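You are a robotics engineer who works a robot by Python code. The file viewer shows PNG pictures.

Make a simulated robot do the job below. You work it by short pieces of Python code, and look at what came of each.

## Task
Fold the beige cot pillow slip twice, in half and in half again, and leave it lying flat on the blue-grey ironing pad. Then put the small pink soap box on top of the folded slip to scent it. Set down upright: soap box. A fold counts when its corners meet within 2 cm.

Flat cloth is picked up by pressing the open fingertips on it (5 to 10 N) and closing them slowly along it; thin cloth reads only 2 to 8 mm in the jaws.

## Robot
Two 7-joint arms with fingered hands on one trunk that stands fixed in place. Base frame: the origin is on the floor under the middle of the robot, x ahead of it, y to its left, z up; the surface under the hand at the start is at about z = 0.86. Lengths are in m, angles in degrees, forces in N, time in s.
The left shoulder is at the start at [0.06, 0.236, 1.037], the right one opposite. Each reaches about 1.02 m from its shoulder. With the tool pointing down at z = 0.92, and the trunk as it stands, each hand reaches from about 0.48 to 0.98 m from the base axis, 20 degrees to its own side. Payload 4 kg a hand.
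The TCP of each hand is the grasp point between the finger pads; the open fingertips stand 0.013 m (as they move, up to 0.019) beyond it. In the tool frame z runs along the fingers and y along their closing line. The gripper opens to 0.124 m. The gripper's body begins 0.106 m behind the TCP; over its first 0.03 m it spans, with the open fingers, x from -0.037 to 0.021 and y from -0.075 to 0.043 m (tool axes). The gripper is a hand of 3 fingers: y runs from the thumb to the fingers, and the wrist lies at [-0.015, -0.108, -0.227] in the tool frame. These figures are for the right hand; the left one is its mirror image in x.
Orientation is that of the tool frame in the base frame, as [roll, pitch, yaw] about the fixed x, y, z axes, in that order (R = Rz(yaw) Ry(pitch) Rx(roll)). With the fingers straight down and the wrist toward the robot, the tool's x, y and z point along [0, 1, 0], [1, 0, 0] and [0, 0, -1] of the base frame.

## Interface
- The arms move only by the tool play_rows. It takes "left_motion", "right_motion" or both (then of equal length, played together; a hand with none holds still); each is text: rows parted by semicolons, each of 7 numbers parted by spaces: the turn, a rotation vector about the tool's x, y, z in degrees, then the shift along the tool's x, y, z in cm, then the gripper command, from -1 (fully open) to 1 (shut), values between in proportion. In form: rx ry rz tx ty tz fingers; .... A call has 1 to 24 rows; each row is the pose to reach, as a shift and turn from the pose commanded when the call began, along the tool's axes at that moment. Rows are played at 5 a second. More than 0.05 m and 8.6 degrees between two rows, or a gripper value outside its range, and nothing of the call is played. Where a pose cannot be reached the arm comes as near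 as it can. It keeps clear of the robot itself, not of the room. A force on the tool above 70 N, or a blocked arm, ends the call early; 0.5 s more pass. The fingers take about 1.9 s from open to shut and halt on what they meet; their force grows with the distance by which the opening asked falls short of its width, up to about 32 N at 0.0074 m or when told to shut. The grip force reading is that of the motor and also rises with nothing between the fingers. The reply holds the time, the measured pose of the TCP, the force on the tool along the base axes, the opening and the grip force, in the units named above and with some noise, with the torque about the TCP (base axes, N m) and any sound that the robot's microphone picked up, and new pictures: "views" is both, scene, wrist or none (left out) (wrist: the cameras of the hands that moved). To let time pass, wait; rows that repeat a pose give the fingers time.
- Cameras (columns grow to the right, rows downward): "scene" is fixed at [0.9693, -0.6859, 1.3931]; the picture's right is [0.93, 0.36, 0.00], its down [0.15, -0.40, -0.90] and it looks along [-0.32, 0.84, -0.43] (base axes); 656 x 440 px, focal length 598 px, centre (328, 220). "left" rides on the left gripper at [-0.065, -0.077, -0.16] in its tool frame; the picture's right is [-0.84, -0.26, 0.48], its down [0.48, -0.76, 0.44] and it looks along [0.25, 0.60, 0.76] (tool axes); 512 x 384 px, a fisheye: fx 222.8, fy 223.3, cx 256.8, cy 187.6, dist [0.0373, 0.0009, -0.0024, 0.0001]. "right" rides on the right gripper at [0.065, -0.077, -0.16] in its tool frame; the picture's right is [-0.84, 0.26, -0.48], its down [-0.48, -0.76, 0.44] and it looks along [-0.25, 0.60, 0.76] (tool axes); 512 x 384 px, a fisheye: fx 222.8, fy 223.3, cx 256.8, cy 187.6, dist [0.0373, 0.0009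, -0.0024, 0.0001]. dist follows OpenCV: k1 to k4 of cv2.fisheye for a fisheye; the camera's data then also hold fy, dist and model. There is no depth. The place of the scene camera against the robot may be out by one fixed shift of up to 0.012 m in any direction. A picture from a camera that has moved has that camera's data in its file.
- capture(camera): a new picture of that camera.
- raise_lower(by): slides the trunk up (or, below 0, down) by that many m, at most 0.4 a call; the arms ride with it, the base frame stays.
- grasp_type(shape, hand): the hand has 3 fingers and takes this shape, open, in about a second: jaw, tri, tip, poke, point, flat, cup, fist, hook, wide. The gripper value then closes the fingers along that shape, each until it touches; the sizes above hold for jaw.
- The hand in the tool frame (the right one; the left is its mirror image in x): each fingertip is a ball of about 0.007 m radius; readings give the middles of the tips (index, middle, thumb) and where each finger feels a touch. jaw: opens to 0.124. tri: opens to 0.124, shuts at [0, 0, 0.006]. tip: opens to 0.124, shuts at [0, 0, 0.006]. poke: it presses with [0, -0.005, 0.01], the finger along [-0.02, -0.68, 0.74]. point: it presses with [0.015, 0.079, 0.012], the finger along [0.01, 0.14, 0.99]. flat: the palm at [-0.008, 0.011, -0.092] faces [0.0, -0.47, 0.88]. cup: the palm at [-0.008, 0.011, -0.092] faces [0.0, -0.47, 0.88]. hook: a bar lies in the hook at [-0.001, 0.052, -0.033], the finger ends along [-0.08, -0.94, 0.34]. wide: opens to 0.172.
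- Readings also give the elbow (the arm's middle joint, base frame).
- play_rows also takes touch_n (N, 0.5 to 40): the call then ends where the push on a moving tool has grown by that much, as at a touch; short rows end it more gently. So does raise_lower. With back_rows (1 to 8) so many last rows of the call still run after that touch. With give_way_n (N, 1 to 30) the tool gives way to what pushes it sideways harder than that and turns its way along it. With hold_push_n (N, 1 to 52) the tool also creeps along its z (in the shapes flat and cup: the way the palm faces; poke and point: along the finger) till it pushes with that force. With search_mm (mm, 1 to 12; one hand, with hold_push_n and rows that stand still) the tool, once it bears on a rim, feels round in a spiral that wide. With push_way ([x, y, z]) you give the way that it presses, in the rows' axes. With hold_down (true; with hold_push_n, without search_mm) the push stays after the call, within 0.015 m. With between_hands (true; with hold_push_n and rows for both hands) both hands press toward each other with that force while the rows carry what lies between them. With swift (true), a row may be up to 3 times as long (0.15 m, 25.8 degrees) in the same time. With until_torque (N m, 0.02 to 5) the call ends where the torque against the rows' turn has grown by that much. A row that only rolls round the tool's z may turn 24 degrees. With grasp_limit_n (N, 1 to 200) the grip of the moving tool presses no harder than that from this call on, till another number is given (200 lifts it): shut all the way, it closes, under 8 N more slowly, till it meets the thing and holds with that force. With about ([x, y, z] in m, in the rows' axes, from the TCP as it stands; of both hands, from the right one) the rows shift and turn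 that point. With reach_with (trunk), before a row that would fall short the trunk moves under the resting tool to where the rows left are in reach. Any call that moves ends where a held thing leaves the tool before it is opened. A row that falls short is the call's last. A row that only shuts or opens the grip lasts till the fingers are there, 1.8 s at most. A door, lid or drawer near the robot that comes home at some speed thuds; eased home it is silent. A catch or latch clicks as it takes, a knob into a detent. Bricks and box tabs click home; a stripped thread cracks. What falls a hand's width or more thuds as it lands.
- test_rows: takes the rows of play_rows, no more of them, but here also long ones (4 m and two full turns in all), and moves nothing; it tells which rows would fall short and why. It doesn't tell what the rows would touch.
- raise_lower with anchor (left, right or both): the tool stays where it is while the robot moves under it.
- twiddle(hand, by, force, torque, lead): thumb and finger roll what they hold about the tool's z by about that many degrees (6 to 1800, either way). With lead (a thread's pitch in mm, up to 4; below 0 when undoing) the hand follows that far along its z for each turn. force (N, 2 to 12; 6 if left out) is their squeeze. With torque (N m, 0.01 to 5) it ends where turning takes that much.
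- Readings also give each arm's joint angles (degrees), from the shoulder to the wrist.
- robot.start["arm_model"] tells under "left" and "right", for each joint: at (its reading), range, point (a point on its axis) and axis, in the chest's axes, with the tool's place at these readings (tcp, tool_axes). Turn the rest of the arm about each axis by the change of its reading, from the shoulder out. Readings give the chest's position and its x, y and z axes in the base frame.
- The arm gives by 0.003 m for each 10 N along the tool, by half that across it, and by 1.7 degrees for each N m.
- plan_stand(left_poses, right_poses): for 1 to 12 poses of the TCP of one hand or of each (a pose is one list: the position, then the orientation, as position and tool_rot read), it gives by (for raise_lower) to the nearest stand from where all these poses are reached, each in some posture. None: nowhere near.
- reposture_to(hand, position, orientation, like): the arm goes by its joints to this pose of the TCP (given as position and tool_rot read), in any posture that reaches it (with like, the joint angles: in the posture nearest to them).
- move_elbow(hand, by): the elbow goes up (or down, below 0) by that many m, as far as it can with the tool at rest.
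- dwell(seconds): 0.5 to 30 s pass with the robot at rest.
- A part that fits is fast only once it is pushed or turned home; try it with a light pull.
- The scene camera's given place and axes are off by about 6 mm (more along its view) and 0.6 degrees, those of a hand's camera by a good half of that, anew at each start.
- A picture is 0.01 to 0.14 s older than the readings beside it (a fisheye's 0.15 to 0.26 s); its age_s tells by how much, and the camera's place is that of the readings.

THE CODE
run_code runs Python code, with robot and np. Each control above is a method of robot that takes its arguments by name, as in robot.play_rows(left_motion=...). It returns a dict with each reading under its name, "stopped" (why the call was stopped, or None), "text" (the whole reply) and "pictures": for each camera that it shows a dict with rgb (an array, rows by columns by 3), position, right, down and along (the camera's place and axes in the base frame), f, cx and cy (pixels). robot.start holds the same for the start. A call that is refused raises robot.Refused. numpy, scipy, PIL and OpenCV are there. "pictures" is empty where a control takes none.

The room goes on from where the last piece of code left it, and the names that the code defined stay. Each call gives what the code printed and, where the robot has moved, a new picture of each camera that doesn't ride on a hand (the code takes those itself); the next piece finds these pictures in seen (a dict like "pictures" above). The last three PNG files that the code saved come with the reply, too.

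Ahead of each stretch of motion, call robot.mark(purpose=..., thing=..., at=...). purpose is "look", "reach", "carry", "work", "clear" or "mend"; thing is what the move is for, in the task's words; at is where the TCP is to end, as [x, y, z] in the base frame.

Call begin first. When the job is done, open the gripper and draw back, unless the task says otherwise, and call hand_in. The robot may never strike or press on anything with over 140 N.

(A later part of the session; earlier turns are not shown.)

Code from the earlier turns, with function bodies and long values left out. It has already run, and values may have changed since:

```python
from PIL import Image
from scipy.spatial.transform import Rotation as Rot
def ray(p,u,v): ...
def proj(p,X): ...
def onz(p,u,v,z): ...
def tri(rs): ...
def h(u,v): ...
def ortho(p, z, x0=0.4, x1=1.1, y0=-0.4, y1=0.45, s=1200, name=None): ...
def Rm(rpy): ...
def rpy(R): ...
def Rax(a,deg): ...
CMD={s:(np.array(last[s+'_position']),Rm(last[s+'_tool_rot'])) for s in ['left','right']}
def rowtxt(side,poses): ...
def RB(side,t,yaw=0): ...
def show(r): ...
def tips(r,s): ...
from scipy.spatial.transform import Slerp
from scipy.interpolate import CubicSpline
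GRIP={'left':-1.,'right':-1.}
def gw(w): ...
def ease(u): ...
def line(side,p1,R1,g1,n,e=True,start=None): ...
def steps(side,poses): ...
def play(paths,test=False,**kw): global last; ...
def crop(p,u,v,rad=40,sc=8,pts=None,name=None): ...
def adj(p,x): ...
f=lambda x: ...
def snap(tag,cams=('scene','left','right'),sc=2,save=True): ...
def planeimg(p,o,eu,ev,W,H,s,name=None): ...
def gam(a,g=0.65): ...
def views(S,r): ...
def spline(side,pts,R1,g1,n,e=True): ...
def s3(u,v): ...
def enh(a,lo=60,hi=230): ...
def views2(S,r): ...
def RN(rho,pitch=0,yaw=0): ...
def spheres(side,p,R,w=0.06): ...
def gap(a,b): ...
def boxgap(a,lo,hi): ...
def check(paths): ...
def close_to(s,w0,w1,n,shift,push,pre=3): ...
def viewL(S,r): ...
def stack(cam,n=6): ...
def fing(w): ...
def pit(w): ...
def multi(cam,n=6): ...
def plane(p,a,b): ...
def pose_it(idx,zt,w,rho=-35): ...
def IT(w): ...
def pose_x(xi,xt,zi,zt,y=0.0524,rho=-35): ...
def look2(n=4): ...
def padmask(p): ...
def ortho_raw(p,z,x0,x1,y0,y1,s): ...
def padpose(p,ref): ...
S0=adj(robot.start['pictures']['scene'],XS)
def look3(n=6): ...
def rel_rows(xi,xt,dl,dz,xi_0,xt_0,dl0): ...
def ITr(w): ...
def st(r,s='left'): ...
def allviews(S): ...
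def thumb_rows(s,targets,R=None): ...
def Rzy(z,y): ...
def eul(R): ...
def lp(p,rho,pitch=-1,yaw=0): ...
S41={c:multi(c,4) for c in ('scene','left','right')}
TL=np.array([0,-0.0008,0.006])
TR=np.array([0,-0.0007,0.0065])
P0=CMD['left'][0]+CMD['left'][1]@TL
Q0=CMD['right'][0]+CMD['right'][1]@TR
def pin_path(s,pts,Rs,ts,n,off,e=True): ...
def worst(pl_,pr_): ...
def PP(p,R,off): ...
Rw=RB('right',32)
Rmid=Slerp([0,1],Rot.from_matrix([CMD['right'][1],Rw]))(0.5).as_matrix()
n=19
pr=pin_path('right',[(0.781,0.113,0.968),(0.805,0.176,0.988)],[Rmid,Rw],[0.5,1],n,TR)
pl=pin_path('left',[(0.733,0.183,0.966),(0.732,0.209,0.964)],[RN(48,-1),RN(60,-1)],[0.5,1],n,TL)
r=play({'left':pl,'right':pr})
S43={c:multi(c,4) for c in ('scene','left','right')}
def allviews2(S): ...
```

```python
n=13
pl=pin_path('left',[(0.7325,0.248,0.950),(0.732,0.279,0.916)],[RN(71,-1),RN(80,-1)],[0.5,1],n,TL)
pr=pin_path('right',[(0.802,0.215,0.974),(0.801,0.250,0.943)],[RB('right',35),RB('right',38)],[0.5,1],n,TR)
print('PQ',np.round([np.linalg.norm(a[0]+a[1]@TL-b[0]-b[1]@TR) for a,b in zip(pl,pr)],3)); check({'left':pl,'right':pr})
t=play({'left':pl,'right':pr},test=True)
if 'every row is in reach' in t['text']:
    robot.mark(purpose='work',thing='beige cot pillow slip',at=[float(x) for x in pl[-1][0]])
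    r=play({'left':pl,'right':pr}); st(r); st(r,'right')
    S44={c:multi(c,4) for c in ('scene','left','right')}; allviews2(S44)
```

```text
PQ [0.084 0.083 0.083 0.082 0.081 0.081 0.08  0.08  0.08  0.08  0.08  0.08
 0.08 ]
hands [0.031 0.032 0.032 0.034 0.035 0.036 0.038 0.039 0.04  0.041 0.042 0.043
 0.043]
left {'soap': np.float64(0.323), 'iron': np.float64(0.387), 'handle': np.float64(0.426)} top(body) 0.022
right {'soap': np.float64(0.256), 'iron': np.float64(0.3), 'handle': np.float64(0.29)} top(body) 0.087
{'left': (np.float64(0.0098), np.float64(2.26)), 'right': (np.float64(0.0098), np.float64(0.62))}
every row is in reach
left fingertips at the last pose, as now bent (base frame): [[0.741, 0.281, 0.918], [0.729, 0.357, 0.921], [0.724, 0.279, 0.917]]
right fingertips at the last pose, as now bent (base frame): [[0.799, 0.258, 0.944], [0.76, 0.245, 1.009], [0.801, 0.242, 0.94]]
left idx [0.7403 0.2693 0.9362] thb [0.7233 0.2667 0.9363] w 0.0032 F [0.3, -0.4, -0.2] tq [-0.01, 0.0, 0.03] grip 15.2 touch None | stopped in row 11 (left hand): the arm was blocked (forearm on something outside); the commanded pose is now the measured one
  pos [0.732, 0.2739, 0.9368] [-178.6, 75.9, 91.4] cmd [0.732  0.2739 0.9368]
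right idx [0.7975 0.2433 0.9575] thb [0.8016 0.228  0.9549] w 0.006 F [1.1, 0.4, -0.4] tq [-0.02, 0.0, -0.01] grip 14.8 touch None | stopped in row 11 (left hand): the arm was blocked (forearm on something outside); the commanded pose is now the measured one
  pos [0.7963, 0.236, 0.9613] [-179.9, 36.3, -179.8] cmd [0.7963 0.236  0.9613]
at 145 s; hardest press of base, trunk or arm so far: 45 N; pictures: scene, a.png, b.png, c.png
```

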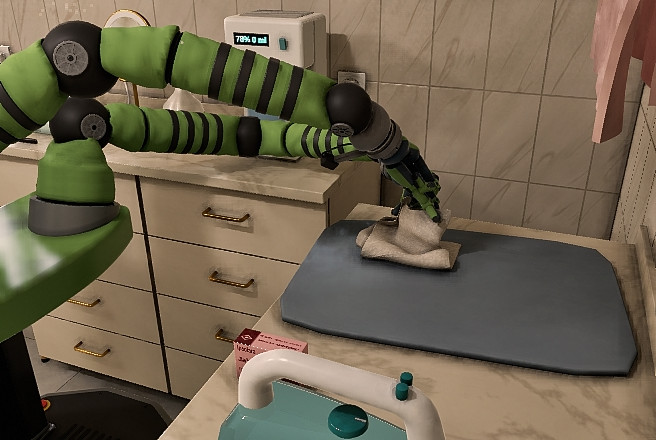

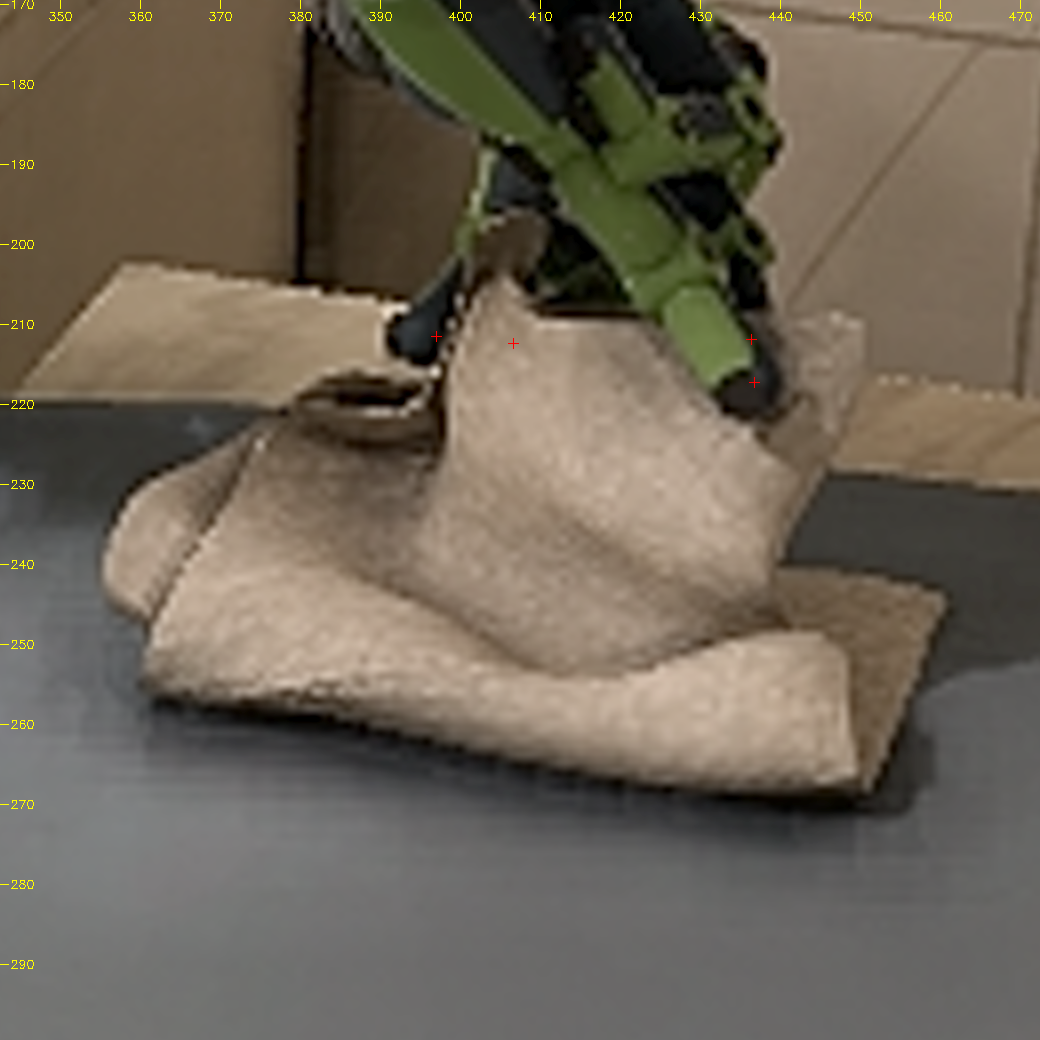

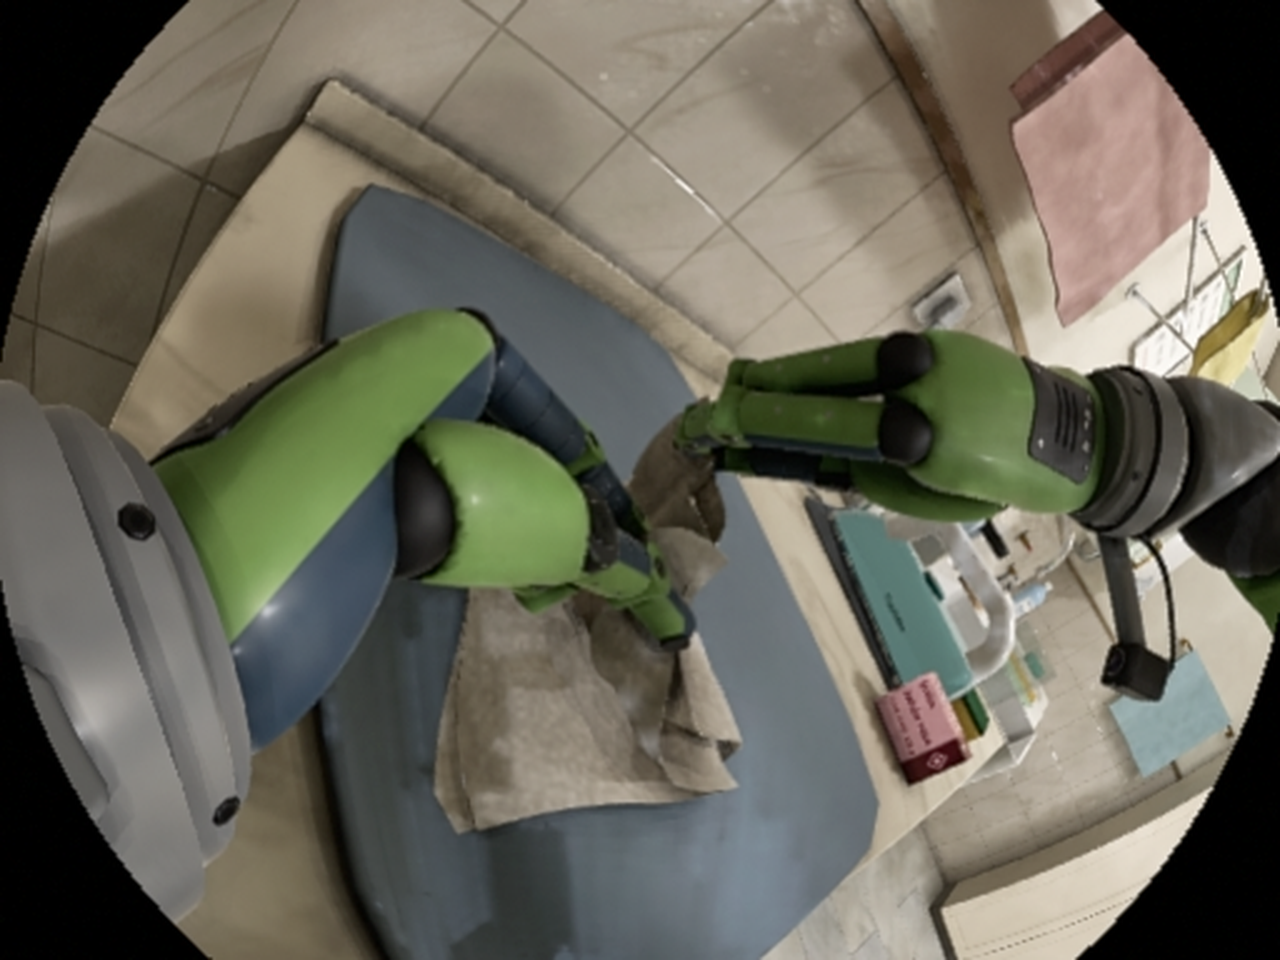

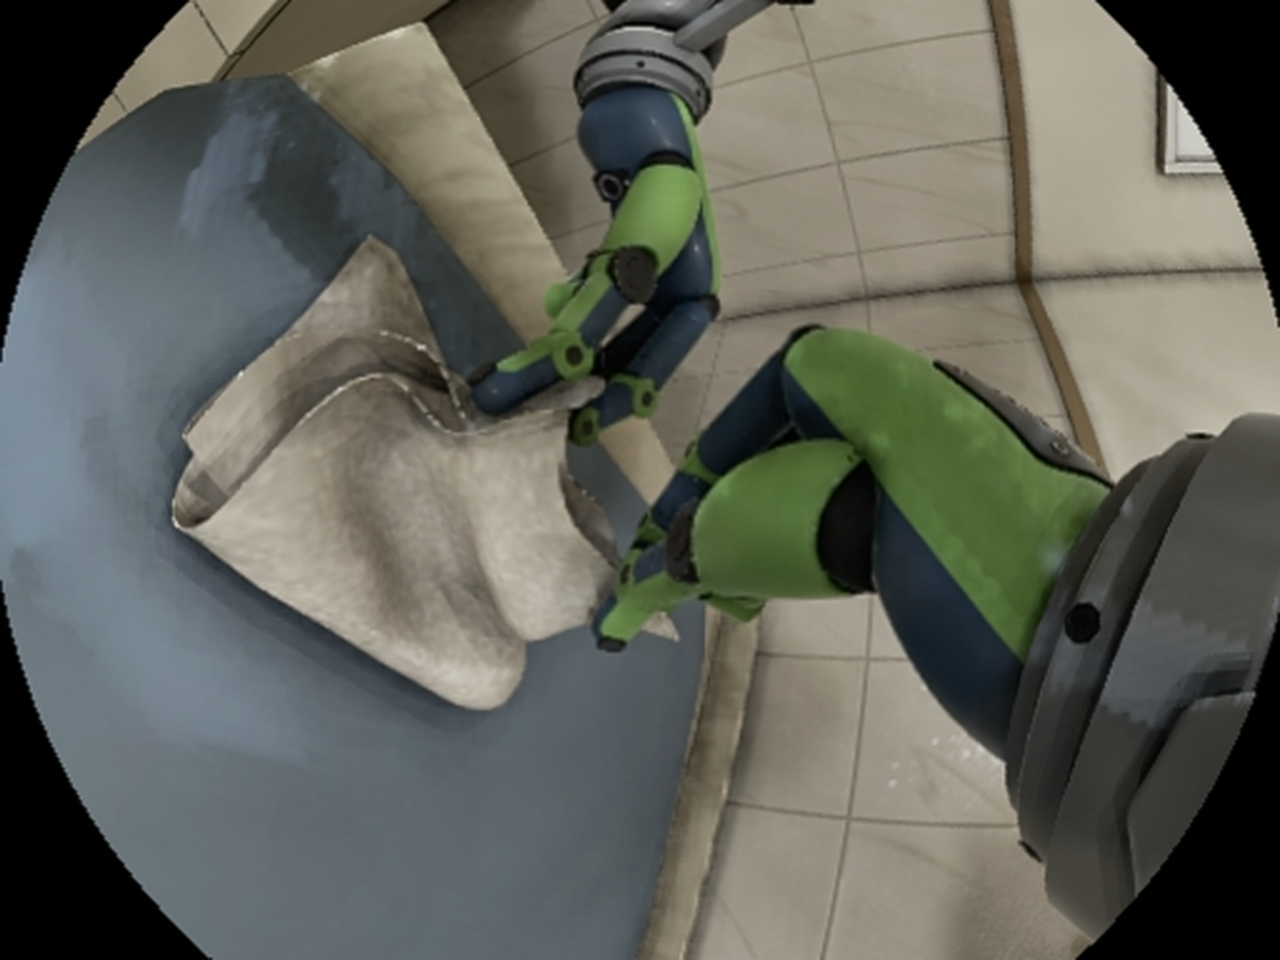

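```python
print(r['text'])
def cr(p,box,sc): return np.array(Image.fromarray(p['rgb']).crop(box).resize(((box[2]-box[0])*sc,(box[3]-box[1])*sc),Image.LANCZOS))
box=(100,0,400,220)
Image.fromarray(gam(np.vstack([np.hstack([cr(S0,box,3),cr(S41['scene'],box,3)]),np.hstack([cr(S43['scene'],box,3),cr(S44['scene'],box,3)])]),0.85)).save('a.png')
E=np.array(r['left_elbow']); W=np.array(r['left_position'])+Rm(r['left_tool_rot'])@np.array([0.015,-0.108,-0.227]); print(E,W,proj(S44['scene'],np.array([E,W])))
print('cup base',onz(S0,268,151,0.86),'tray',[np.round(onz(S0,*uv,0.855),3) for uv in [(222,152),(293,162),(312,148)]])
```

```text
time_s: 143.9
left_position: [0.732, 0.2739, 0.9368]
left_tool_rot: [-178.6, 75.9, 91.4]
left_contact_force: [0.3, -0.4, -0.2]
left_torque: [-0.01, 0.0, 0.03]
left_width: 0.0032
left_grasp_force: 15.2
left_shape: tip
left_fingertips: [[-0.0006, 0.0083, 0.0046], [0.0083, -0.0039, -0.0714], [-0.0012, -0.0087, 0.0071]]
left_joint angles: [65.7, 87.1, 92.0, 84.5, 134.3, -40.3, -160.1]
left_elbow: [0.2568, 0.568, 0.9399]
right_position: [0.7963, 0.236, 0.9613]
right_tool_rot: [-179.9, 36.3, -179.8]
right_contact_force: [1.1, 0.4, -0.4]
right_torque: [-0.02, 0.0, -0.01]
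right_width: 0.006
right_grasp_force: 14.8
right_shape: tip
right_fingertips: [[0.0013, 0.0073, 0.0038], [-0.009, -0.0046, -0.0706], [-0.0005, -0.008, 0.0083]]
right_joint angles: [-45.9, 68.8, -33.3, 54.0, -124.8, -32.8, 74.1]
right_elbow: [0.3417, -0.029, 1.2308]
left joints allow a turn about the tool's z of: [10.0, -130.0]
right joints allow a turn about the tool's z of: [30.0, -20.0]
the left forearm leant on something, up to 52 N
trunk travel left (down, up): [-0.4, 0.19]
chest position: [0.0023, 0.002, 1.037]
chest axes: [[1.0, 0.0, -0.0025], [0.0, 1.0, -0.0019], [0.0025, 0.0019, 1.0]]
hardest press of base, trunk or arm so far: 45 N
stops so far: 1
stopped in row 11 (left hand): the arm was blocked (forearm on something outside); the commanded pose is now the measured one
[0.2568 0.568  0.9399] [0.6240797  0.49763869 0.97817884] [[245.93619518 134.57882379]
 [381.62994396 144.50760652]]
cup base [0.2552709  0.68380977 0.86      ] tray [array([0.135, 0.646, 0.855]), array([0.348, 0.641, 0.855]), array([0.351, 0.761, 0.855])]
at 145 s; hardest press of base, trunk or arm so far: 45 N; pictures: a.png
```

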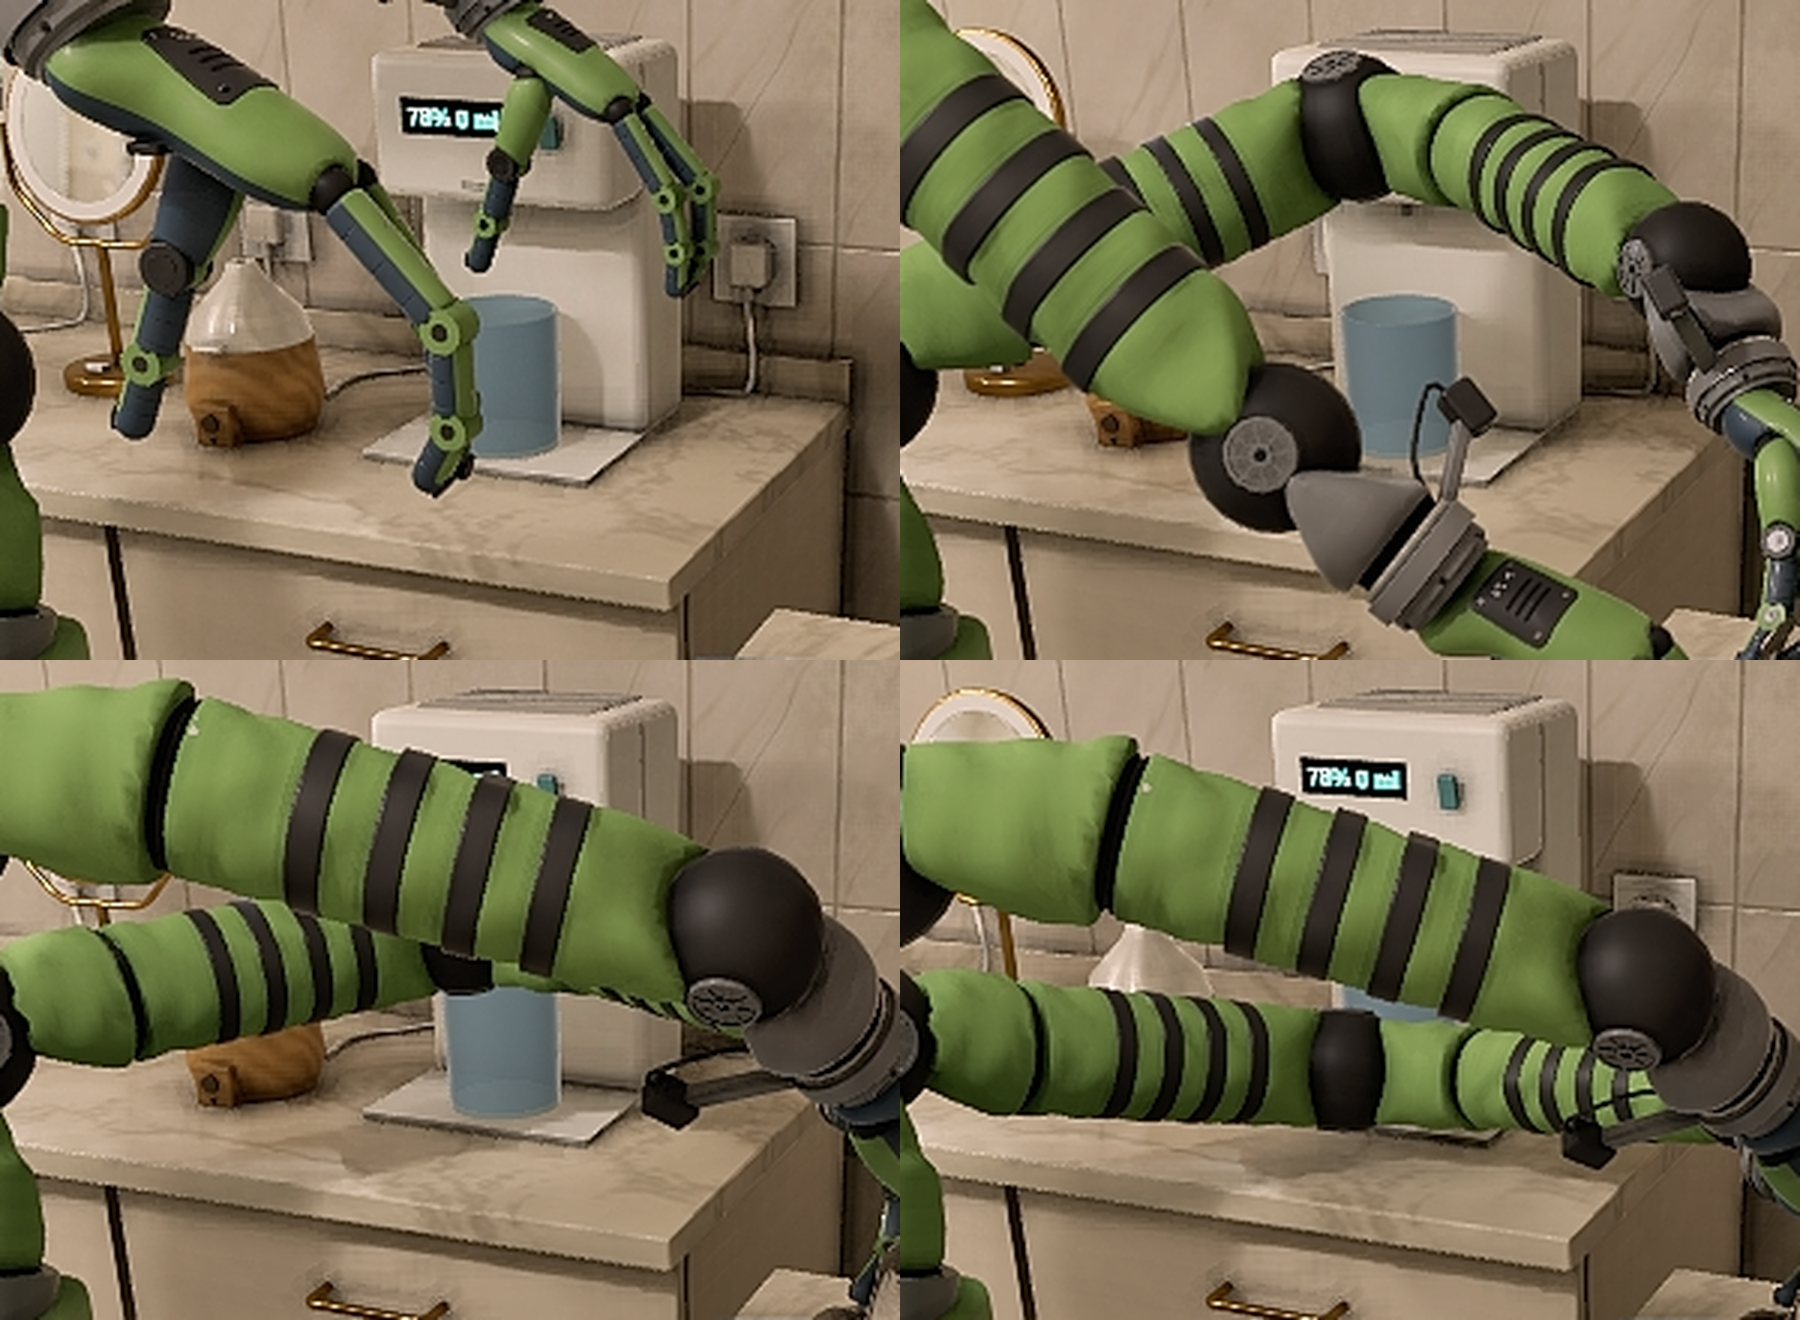

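```python
p0,R0=CMD['left']
pl=[(p0,R0,gw(w)) for w in (0.010,0.022,0.034,0.044)]
GRIP['left']=gw(0.044)
pl+=spline('left',[(0.733,0.288,0.947),(0.730,0.306,0.966)],RN(52,-1),gw(0.046),7)
GRIP['left']=1.0
print(steps('left',pl)); print([np.round(p+R@np.array([0.015,-0.108,-0.227]),3) for p,R,g in pl[3:]]); check({'left':pl})
robot.mark(purpose='clear',thing='beige cot pillow slip',at=[float(x) for x in pl[-1][0]])
r=play({'left':pl}); st(r); st(r,'right'); print(r['left_elbow'],r['left_joint angles'])
S45={c:multi(c,4) for c in ('scene','left','right')}; allviews2(S45)
```

```text
(np.float64(0.0084), np.float64(4.55))
[array([0.624, 0.498, 0.978]), array([0.624, 0.499, 0.985]), array([0.625, 0.501, 1.004]), array([0.626, 0.502, 1.026]), array([0.626, 0.501, 1.049]), array([0.625, 0.499, 1.071]), array([0.625, 0.495, 1.09 ]), array([0.624, 0.494, 1.096])]
hands [0.037 0.036 0.035 0.035 0.034 0.033 0.031 0.029 0.028 0.027 0.027]
left {'soap': np.float64(0.378), 'iron': np.float64(0.444), 'handle': np.float64(0.484)} top(body) 0.051
left idx [0.7605 0.3017 0.9649] thb [0.7007 0.2997 0.9649] w 0.0451 F [-0.5, -0.4, -0.9] tq [0.01, 0.01, -0.01] grip 0.1 touch None | None
  pos [0.7306, 0.3061, 0.9675] [-178.3, 52.1, 91.2] cmd [0.73  0.306 0.966]
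right idx [0.7975 0.243  0.9572] thb [0.8013 0.2291 0.9544] w 0.0048 F [-0.6, 0.5, -0.5] tq [-0.01, 0.01, 0.01] grip 15.4 touch None | None
  pos [0.7963, 0.2357, 0.961] [-179.9, 36.3, -179.8] cmd [0.7963 0.236  0.9613]
[0.2632, 0.5773, 1.0418] [63.5, 71.6, 89.8, 84.7, 122.3, -46.6, -152.7]
at 149 s; hardest press of base, trunk or arm so far: 45 N; pictures: scene, a.png, b.png, c.png
```

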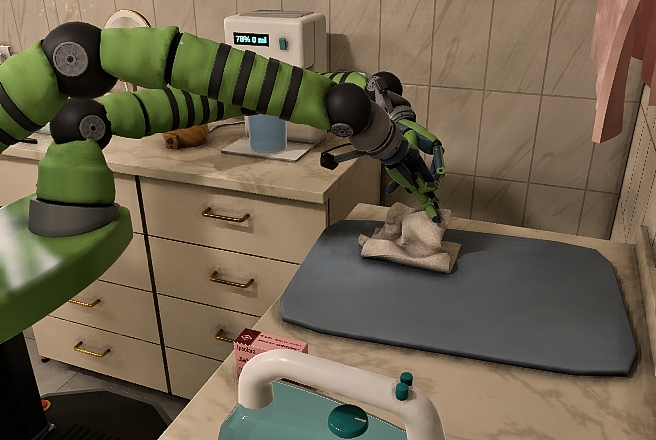

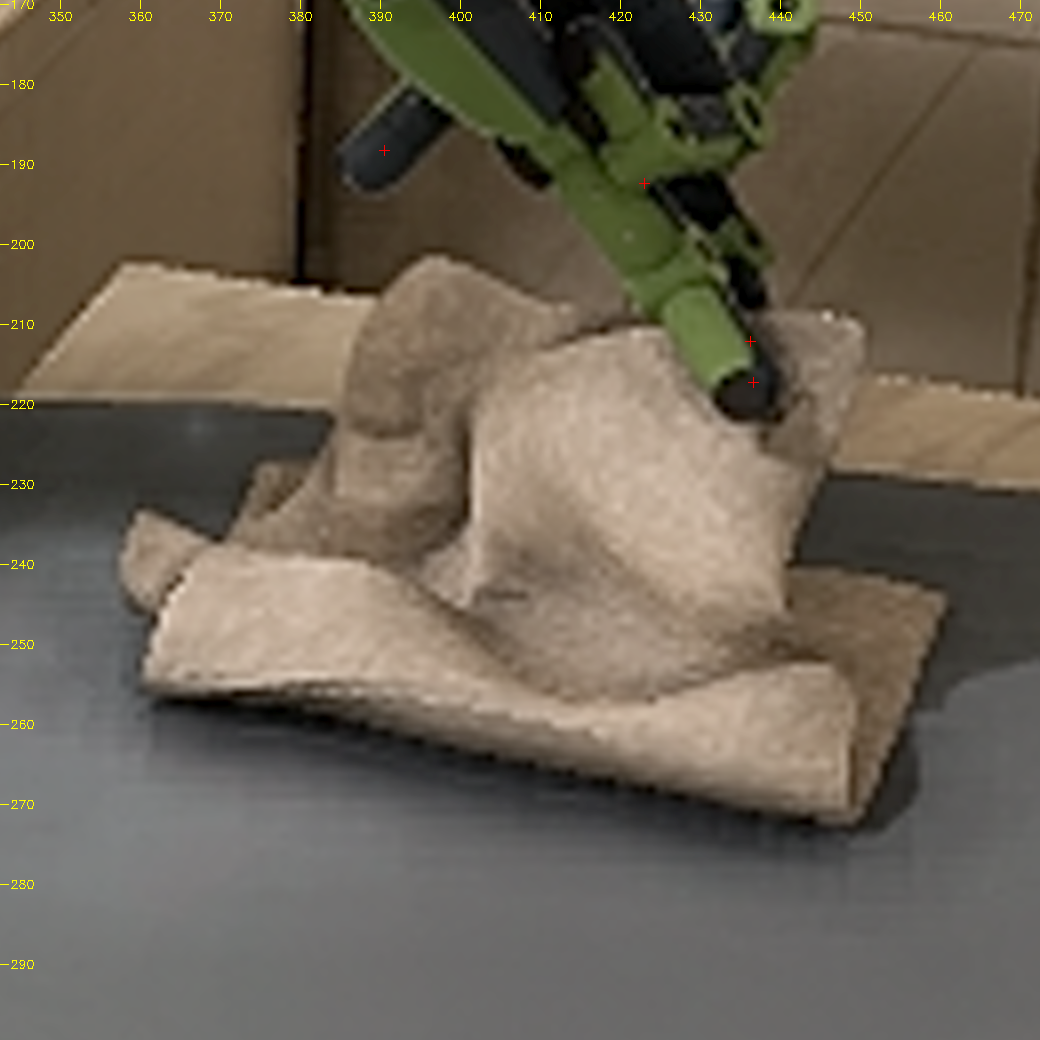

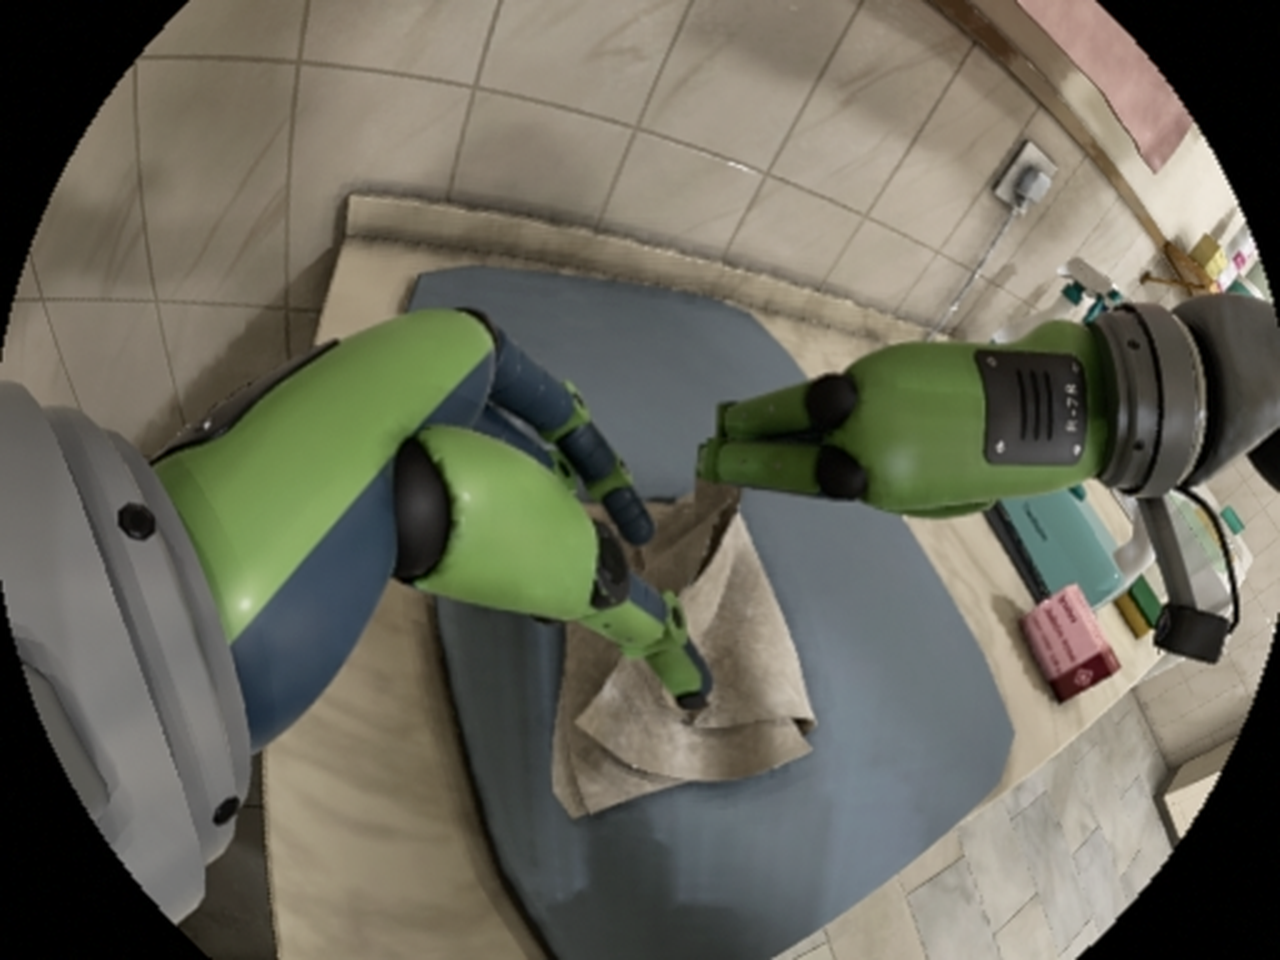

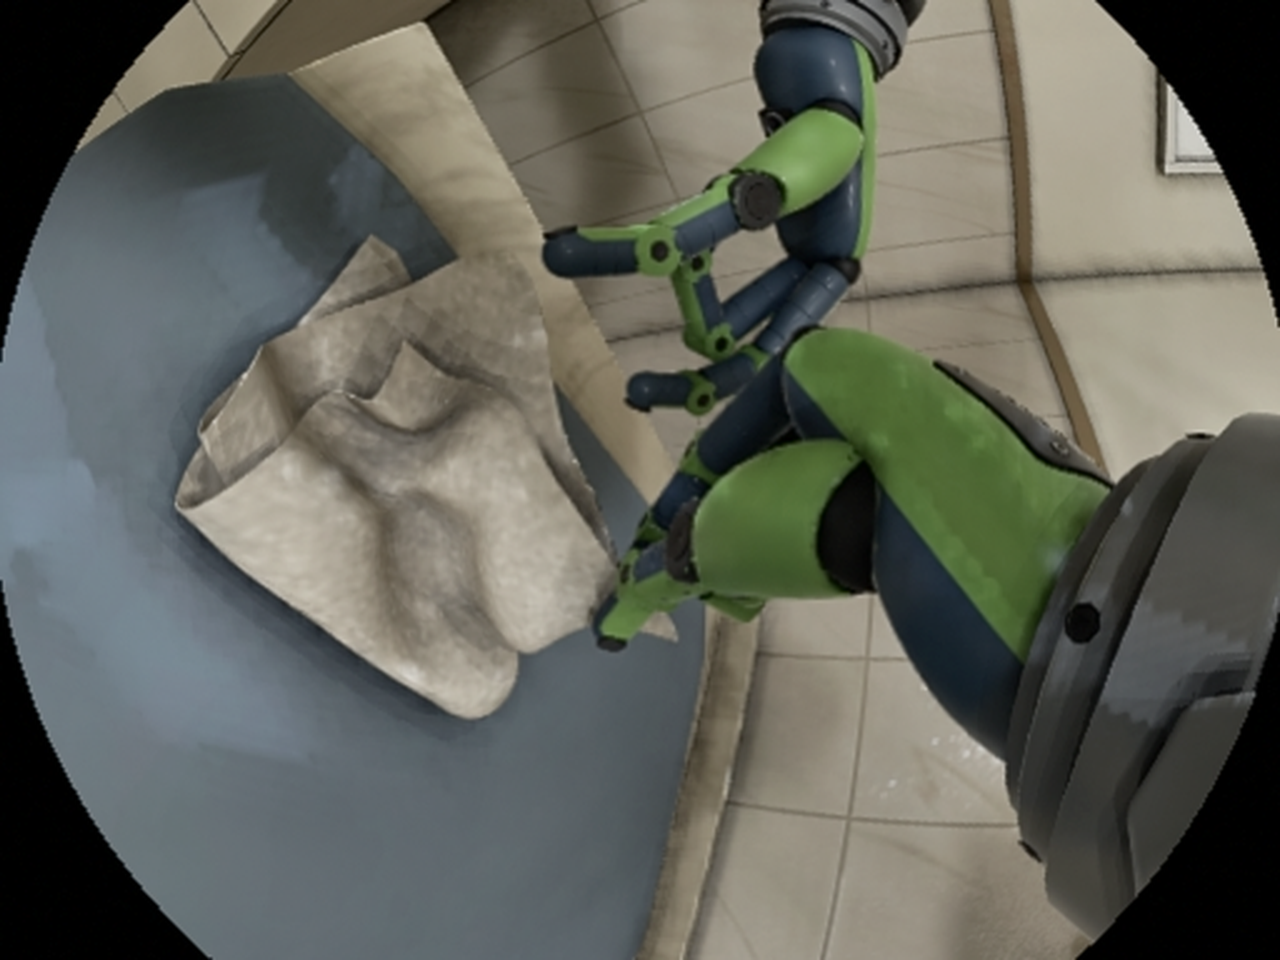

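```python
CMD['right']=(np.array(r['right_position']),Rm(r['right_tool_rot'])); CMD['left']=(np.array(r['left_position']),Rm(r['left_tool_rot']))
n=14
pl=spline('left',[(0.712,0.325,0.982),(0.675,0.345,0.99)],RN(22,2),gw(0.046),11); pl+=[pl[-1]]*(n-11)
for nm,Re in [('45,20',Rax([1,0,0],-20)@RB('right',45)),('50,12',Rax([1,0,0],-12)@RB('right',50)),('45 roll20',RB('right',45)@Rax([0,0,1],-20)),('50 roll30',RB('right',50)@Rax([0,0,1],-30)),('45',RB('right',45))]:
    Rm_=Slerp([0,1],Rot.from_matrix([CMD['right'][1],Re]))(0.5).as_matrix()
    pr=pin_path('right',[(0.811,0.268,0.937),(0.819,0.284,0.903)],[Rm_,Re],[0.5,1],n,TR)
    print(nm); check({'left':pl,'right':pr}); q=robot.test_rows(right_motion=rowtxt('right',pr),left_motion=rowtxt('left',pl)); print([l[:300] for l in q['text'].split('\n') if 'fingertips' not in l])
```

```text
45,20
hands [0.025 0.023 0.021 0.02  0.022 0.019 0.014 0.013 0.014 0.015 0.015 0.015
 0.016 0.016]
left {'soap': np.float64(0.415), 'iron': np.float64(0.479), 'handle': np.float64(0.519)} top(body) 0.099
right {'soap': np.float64(0.283), 'iron': np.float64(0.328), 'handle': np.float64(0.327)} top(body) 0.038
['every row is in reach']
50,12
hands [0.025 0.023 0.021 0.02  0.023 0.021 0.017 0.015 0.016 0.016 0.016 0.016
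 0.016 0.016]
left {'soap': np.float64(0.415), 'iron': np.float64(0.479), 'handle': np.float64(0.519)} top(body) 0.099
right {'soap': np.float64(0.283), 'iron': np.float64(0.327), 'handle': np.float64(0.326)} top(body) 0.04
['every row is in reach']
45 roll20
hands [0.025 0.024 0.022 0.022 0.024 0.027 0.024 0.023 0.025 0.026 0.025 0.025
 0.025 0.025]
left {'soap': np.float64(0.415), 'iron': np.float64(0.479), 'handle': np.float64(0.519)} top(body) 0.099
right {'soap': np.float64(0.283), 'iron': np.float64(0.327), 'handle': np.float64(0.326)} top(body) 0.043
['every row is in reach']
50 roll30
hands [0.025 0.023 0.021 0.02  0.022 0.024 0.02  0.019 0.02  0.021 0.022 0.022
 0.023 0.023]
left {'soap': np.float64(0.415), 'iron': np.float64(0.479), 'handle': np.float64(0.519)} top(body) 0.099
right {'soap': np.float64(0.282), 'iron': np.float64(0.327), 'handle': np.float64(0.326)} top(body) 0.036
['every row is in reach']
45
hands [0.026 0.024 0.023 0.023 0.025 0.029 0.026 0.026 0.028 0.028 0.028 0.027
 0.027 0.027]
left {'soap': np.float64(0.415), 'iron': np.float64(0.479), 'handle': np.float64(0.519)} top(body) 0.099
right {'soap': np.float64(0.283), 'iron': np.float64(0.327), 'handle': np.float64(0.326)} top(body) 0.044
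['every row is in reach']
at 149 s; hardest press of base, trunk or arm so far: 45 N; pictures: scene
```

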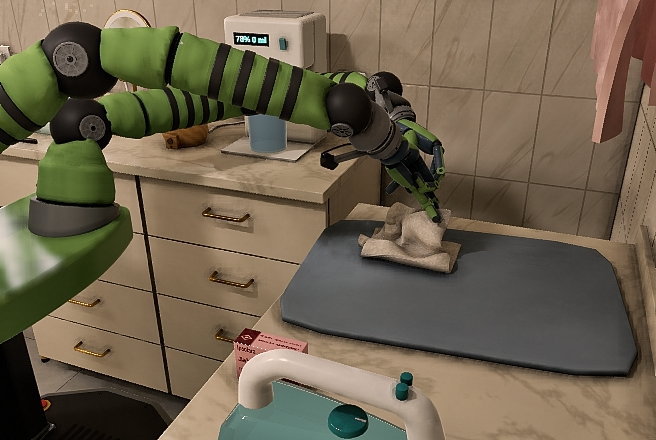

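```python
def elbow_ymax(p,R):
    S_=np.array([0.06,0.236,1.037]); W=p+R@np.array([0.015,-0.108,-0.227]); d=np.linalg.norm(W-S_); u=(W-S_)/d
    a=(0.398**2-0.376**2+d*d)/(2*d); rad=np.sqrt(max(0.398**2-a*a,0)); return round(float(S_[1]+a*u[1]+rad*np.sqrt(1-u[1]**2)),3)
n=16
pl=spline('left',[(0.716,0.345,0.982),(0.688,0.378,0.985)],RN(12,2),gw(0.046),11); pl+=[pl[-1]]*(n-11)
Re=Rax([1,0,0],-10)@RB('right',47)@Rax([0,0,1],-14)
Rm_=Slerp([0,1],Rot.from_matrix([CMD['right'][1],Re]))(0.5).as_matrix()
pr=[(CMD['right'][0],CMD['right'][1],1.0)]*3+pin_path('right',[(0.811,0.268,0.937),(0.819,0.284,0.904)],[Rm_,Re],[0.5,1],n-3,TR)
print(np.round(Re,2)); print([elbow_ymax(p,R) for p,R,g in [(*CMD['left'],0)]+pl[:11]])
check({'left':pl,'right':pr}); q=play({'left':pl,'right':pr},test=True)
```

```text
[[-0.66 -0.16  0.73]
 [-0.36  0.92 -0.12]
 [-0.66 -0.34 -0.67]]
[0.579, 0.579, 0.579, 0.58, 0.58, 0.58, 0.581, 0.582, 0.583, 0.584, 0.585, 0.585]
hands [0.027 0.03  0.035 0.041 0.046 0.05  0.053 0.055 0.053 0.051 0.048 0.043
 0.039 0.036 0.036 0.035]
left {'soap': np.float64(0.416), 'iron': np.float64(0.48), 'handle': np.float64(0.519)} top(body) 0.099
right {'soap': np.float64(0.282), 'iron': np.float64(0.326), 'handle': np.float64(0.325)} top(body) 0.039
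{'left': (np.float64(0.0106), np.float64(4.88)), 'right': (np.float64(0.0084), np.float64(2.49))}
every row is in reach
left fingertips at the last pose, as now bent (base frame): [[0.718, 0.377, 0.981], [0.678, 0.399, 1.041], [0.658, 0.375, 0.977]]
right fingertips at the last pose, as now bent (base frame): [[0.816, 0.292, 0.903], [0.769, 0.293, 0.964], [0.821, 0.278, 0.905]]
at 149 s; hardest press of base, trunk or arm so far: 45 N; pictures: scene
```

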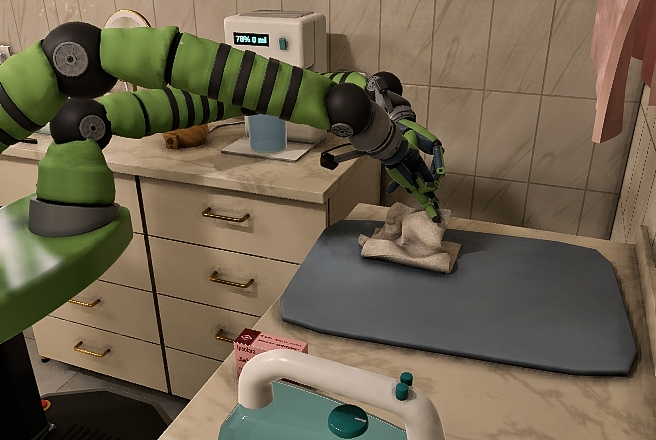

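```python
robot.mark(purpose='work',thing='beige cot pillow slip',at=[float(x) for x in pr[-1][0]])
r=play({'left':pl,'right':pr}); st(r); st(r,'right'); print(r['left_elbow'],r['right_elbow'],r['left_joint angles'])
S46={c:multi(c,4) for c in ('scene','left','right')}
def views3(S):
    TP=np.vstack([tips(r,'left')[[0,2]],tips(r,'right')[[0,2]]])
    Image.fromarray(gam(crop(S['scene'],408,240,60,9,TP),0.8)).save('a.png')
    c=proj(S['left'],np.array([[0.75,0.25,0.88]]))[0]; Image.fromarray(gam(crop(S['left'],c[0],c[1],90,6,TP),0.8)).save('b.png')
    c=proj(S['right'],np.array([[0.74,0.24,0.88]]))[0]; Image.fromarray(gam(crop(S['right'],c[0],c[1],130,4,TP),0.8)).save('c.png')
views3(S46)
```

```text
left idx [0.7167 0.3753 0.9807] thb [0.657  0.3744 0.9766] w 0.0451 F [0.1, 0.0, 0.6] tq [0.02, 0.0, -0.02] grip 0.1 touch None | None
  pos [0.6866, 0.3773, 0.9841] [178.1, 11.9, 89.6] cmd [0.688 0.378 0.985]
right idx [0.8146 0.2905 0.9019] thb [0.8204 0.2774 0.9051] w 0.0045 F [-0.6, -0.4, -0.2] tq [0.03, 0.0, 0.01] grip 15.3 touch None | None
  pos [0.8138, 0.2847, 0.9078] [-152.6, 41.4, -151.3] cmd [0.8141 0.2854 0.9081]
[0.2184, 0.5656, 1.1931] [0.3561, 0.0195, 1.1213] [65.6, 48.2, 82.8, 96.3, 103.3, -49.5, -146.5]
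at 154 s; hardest press of base, trunk or arm so far: 45 N; pictures: scene, a.png, b.png, c.png
```

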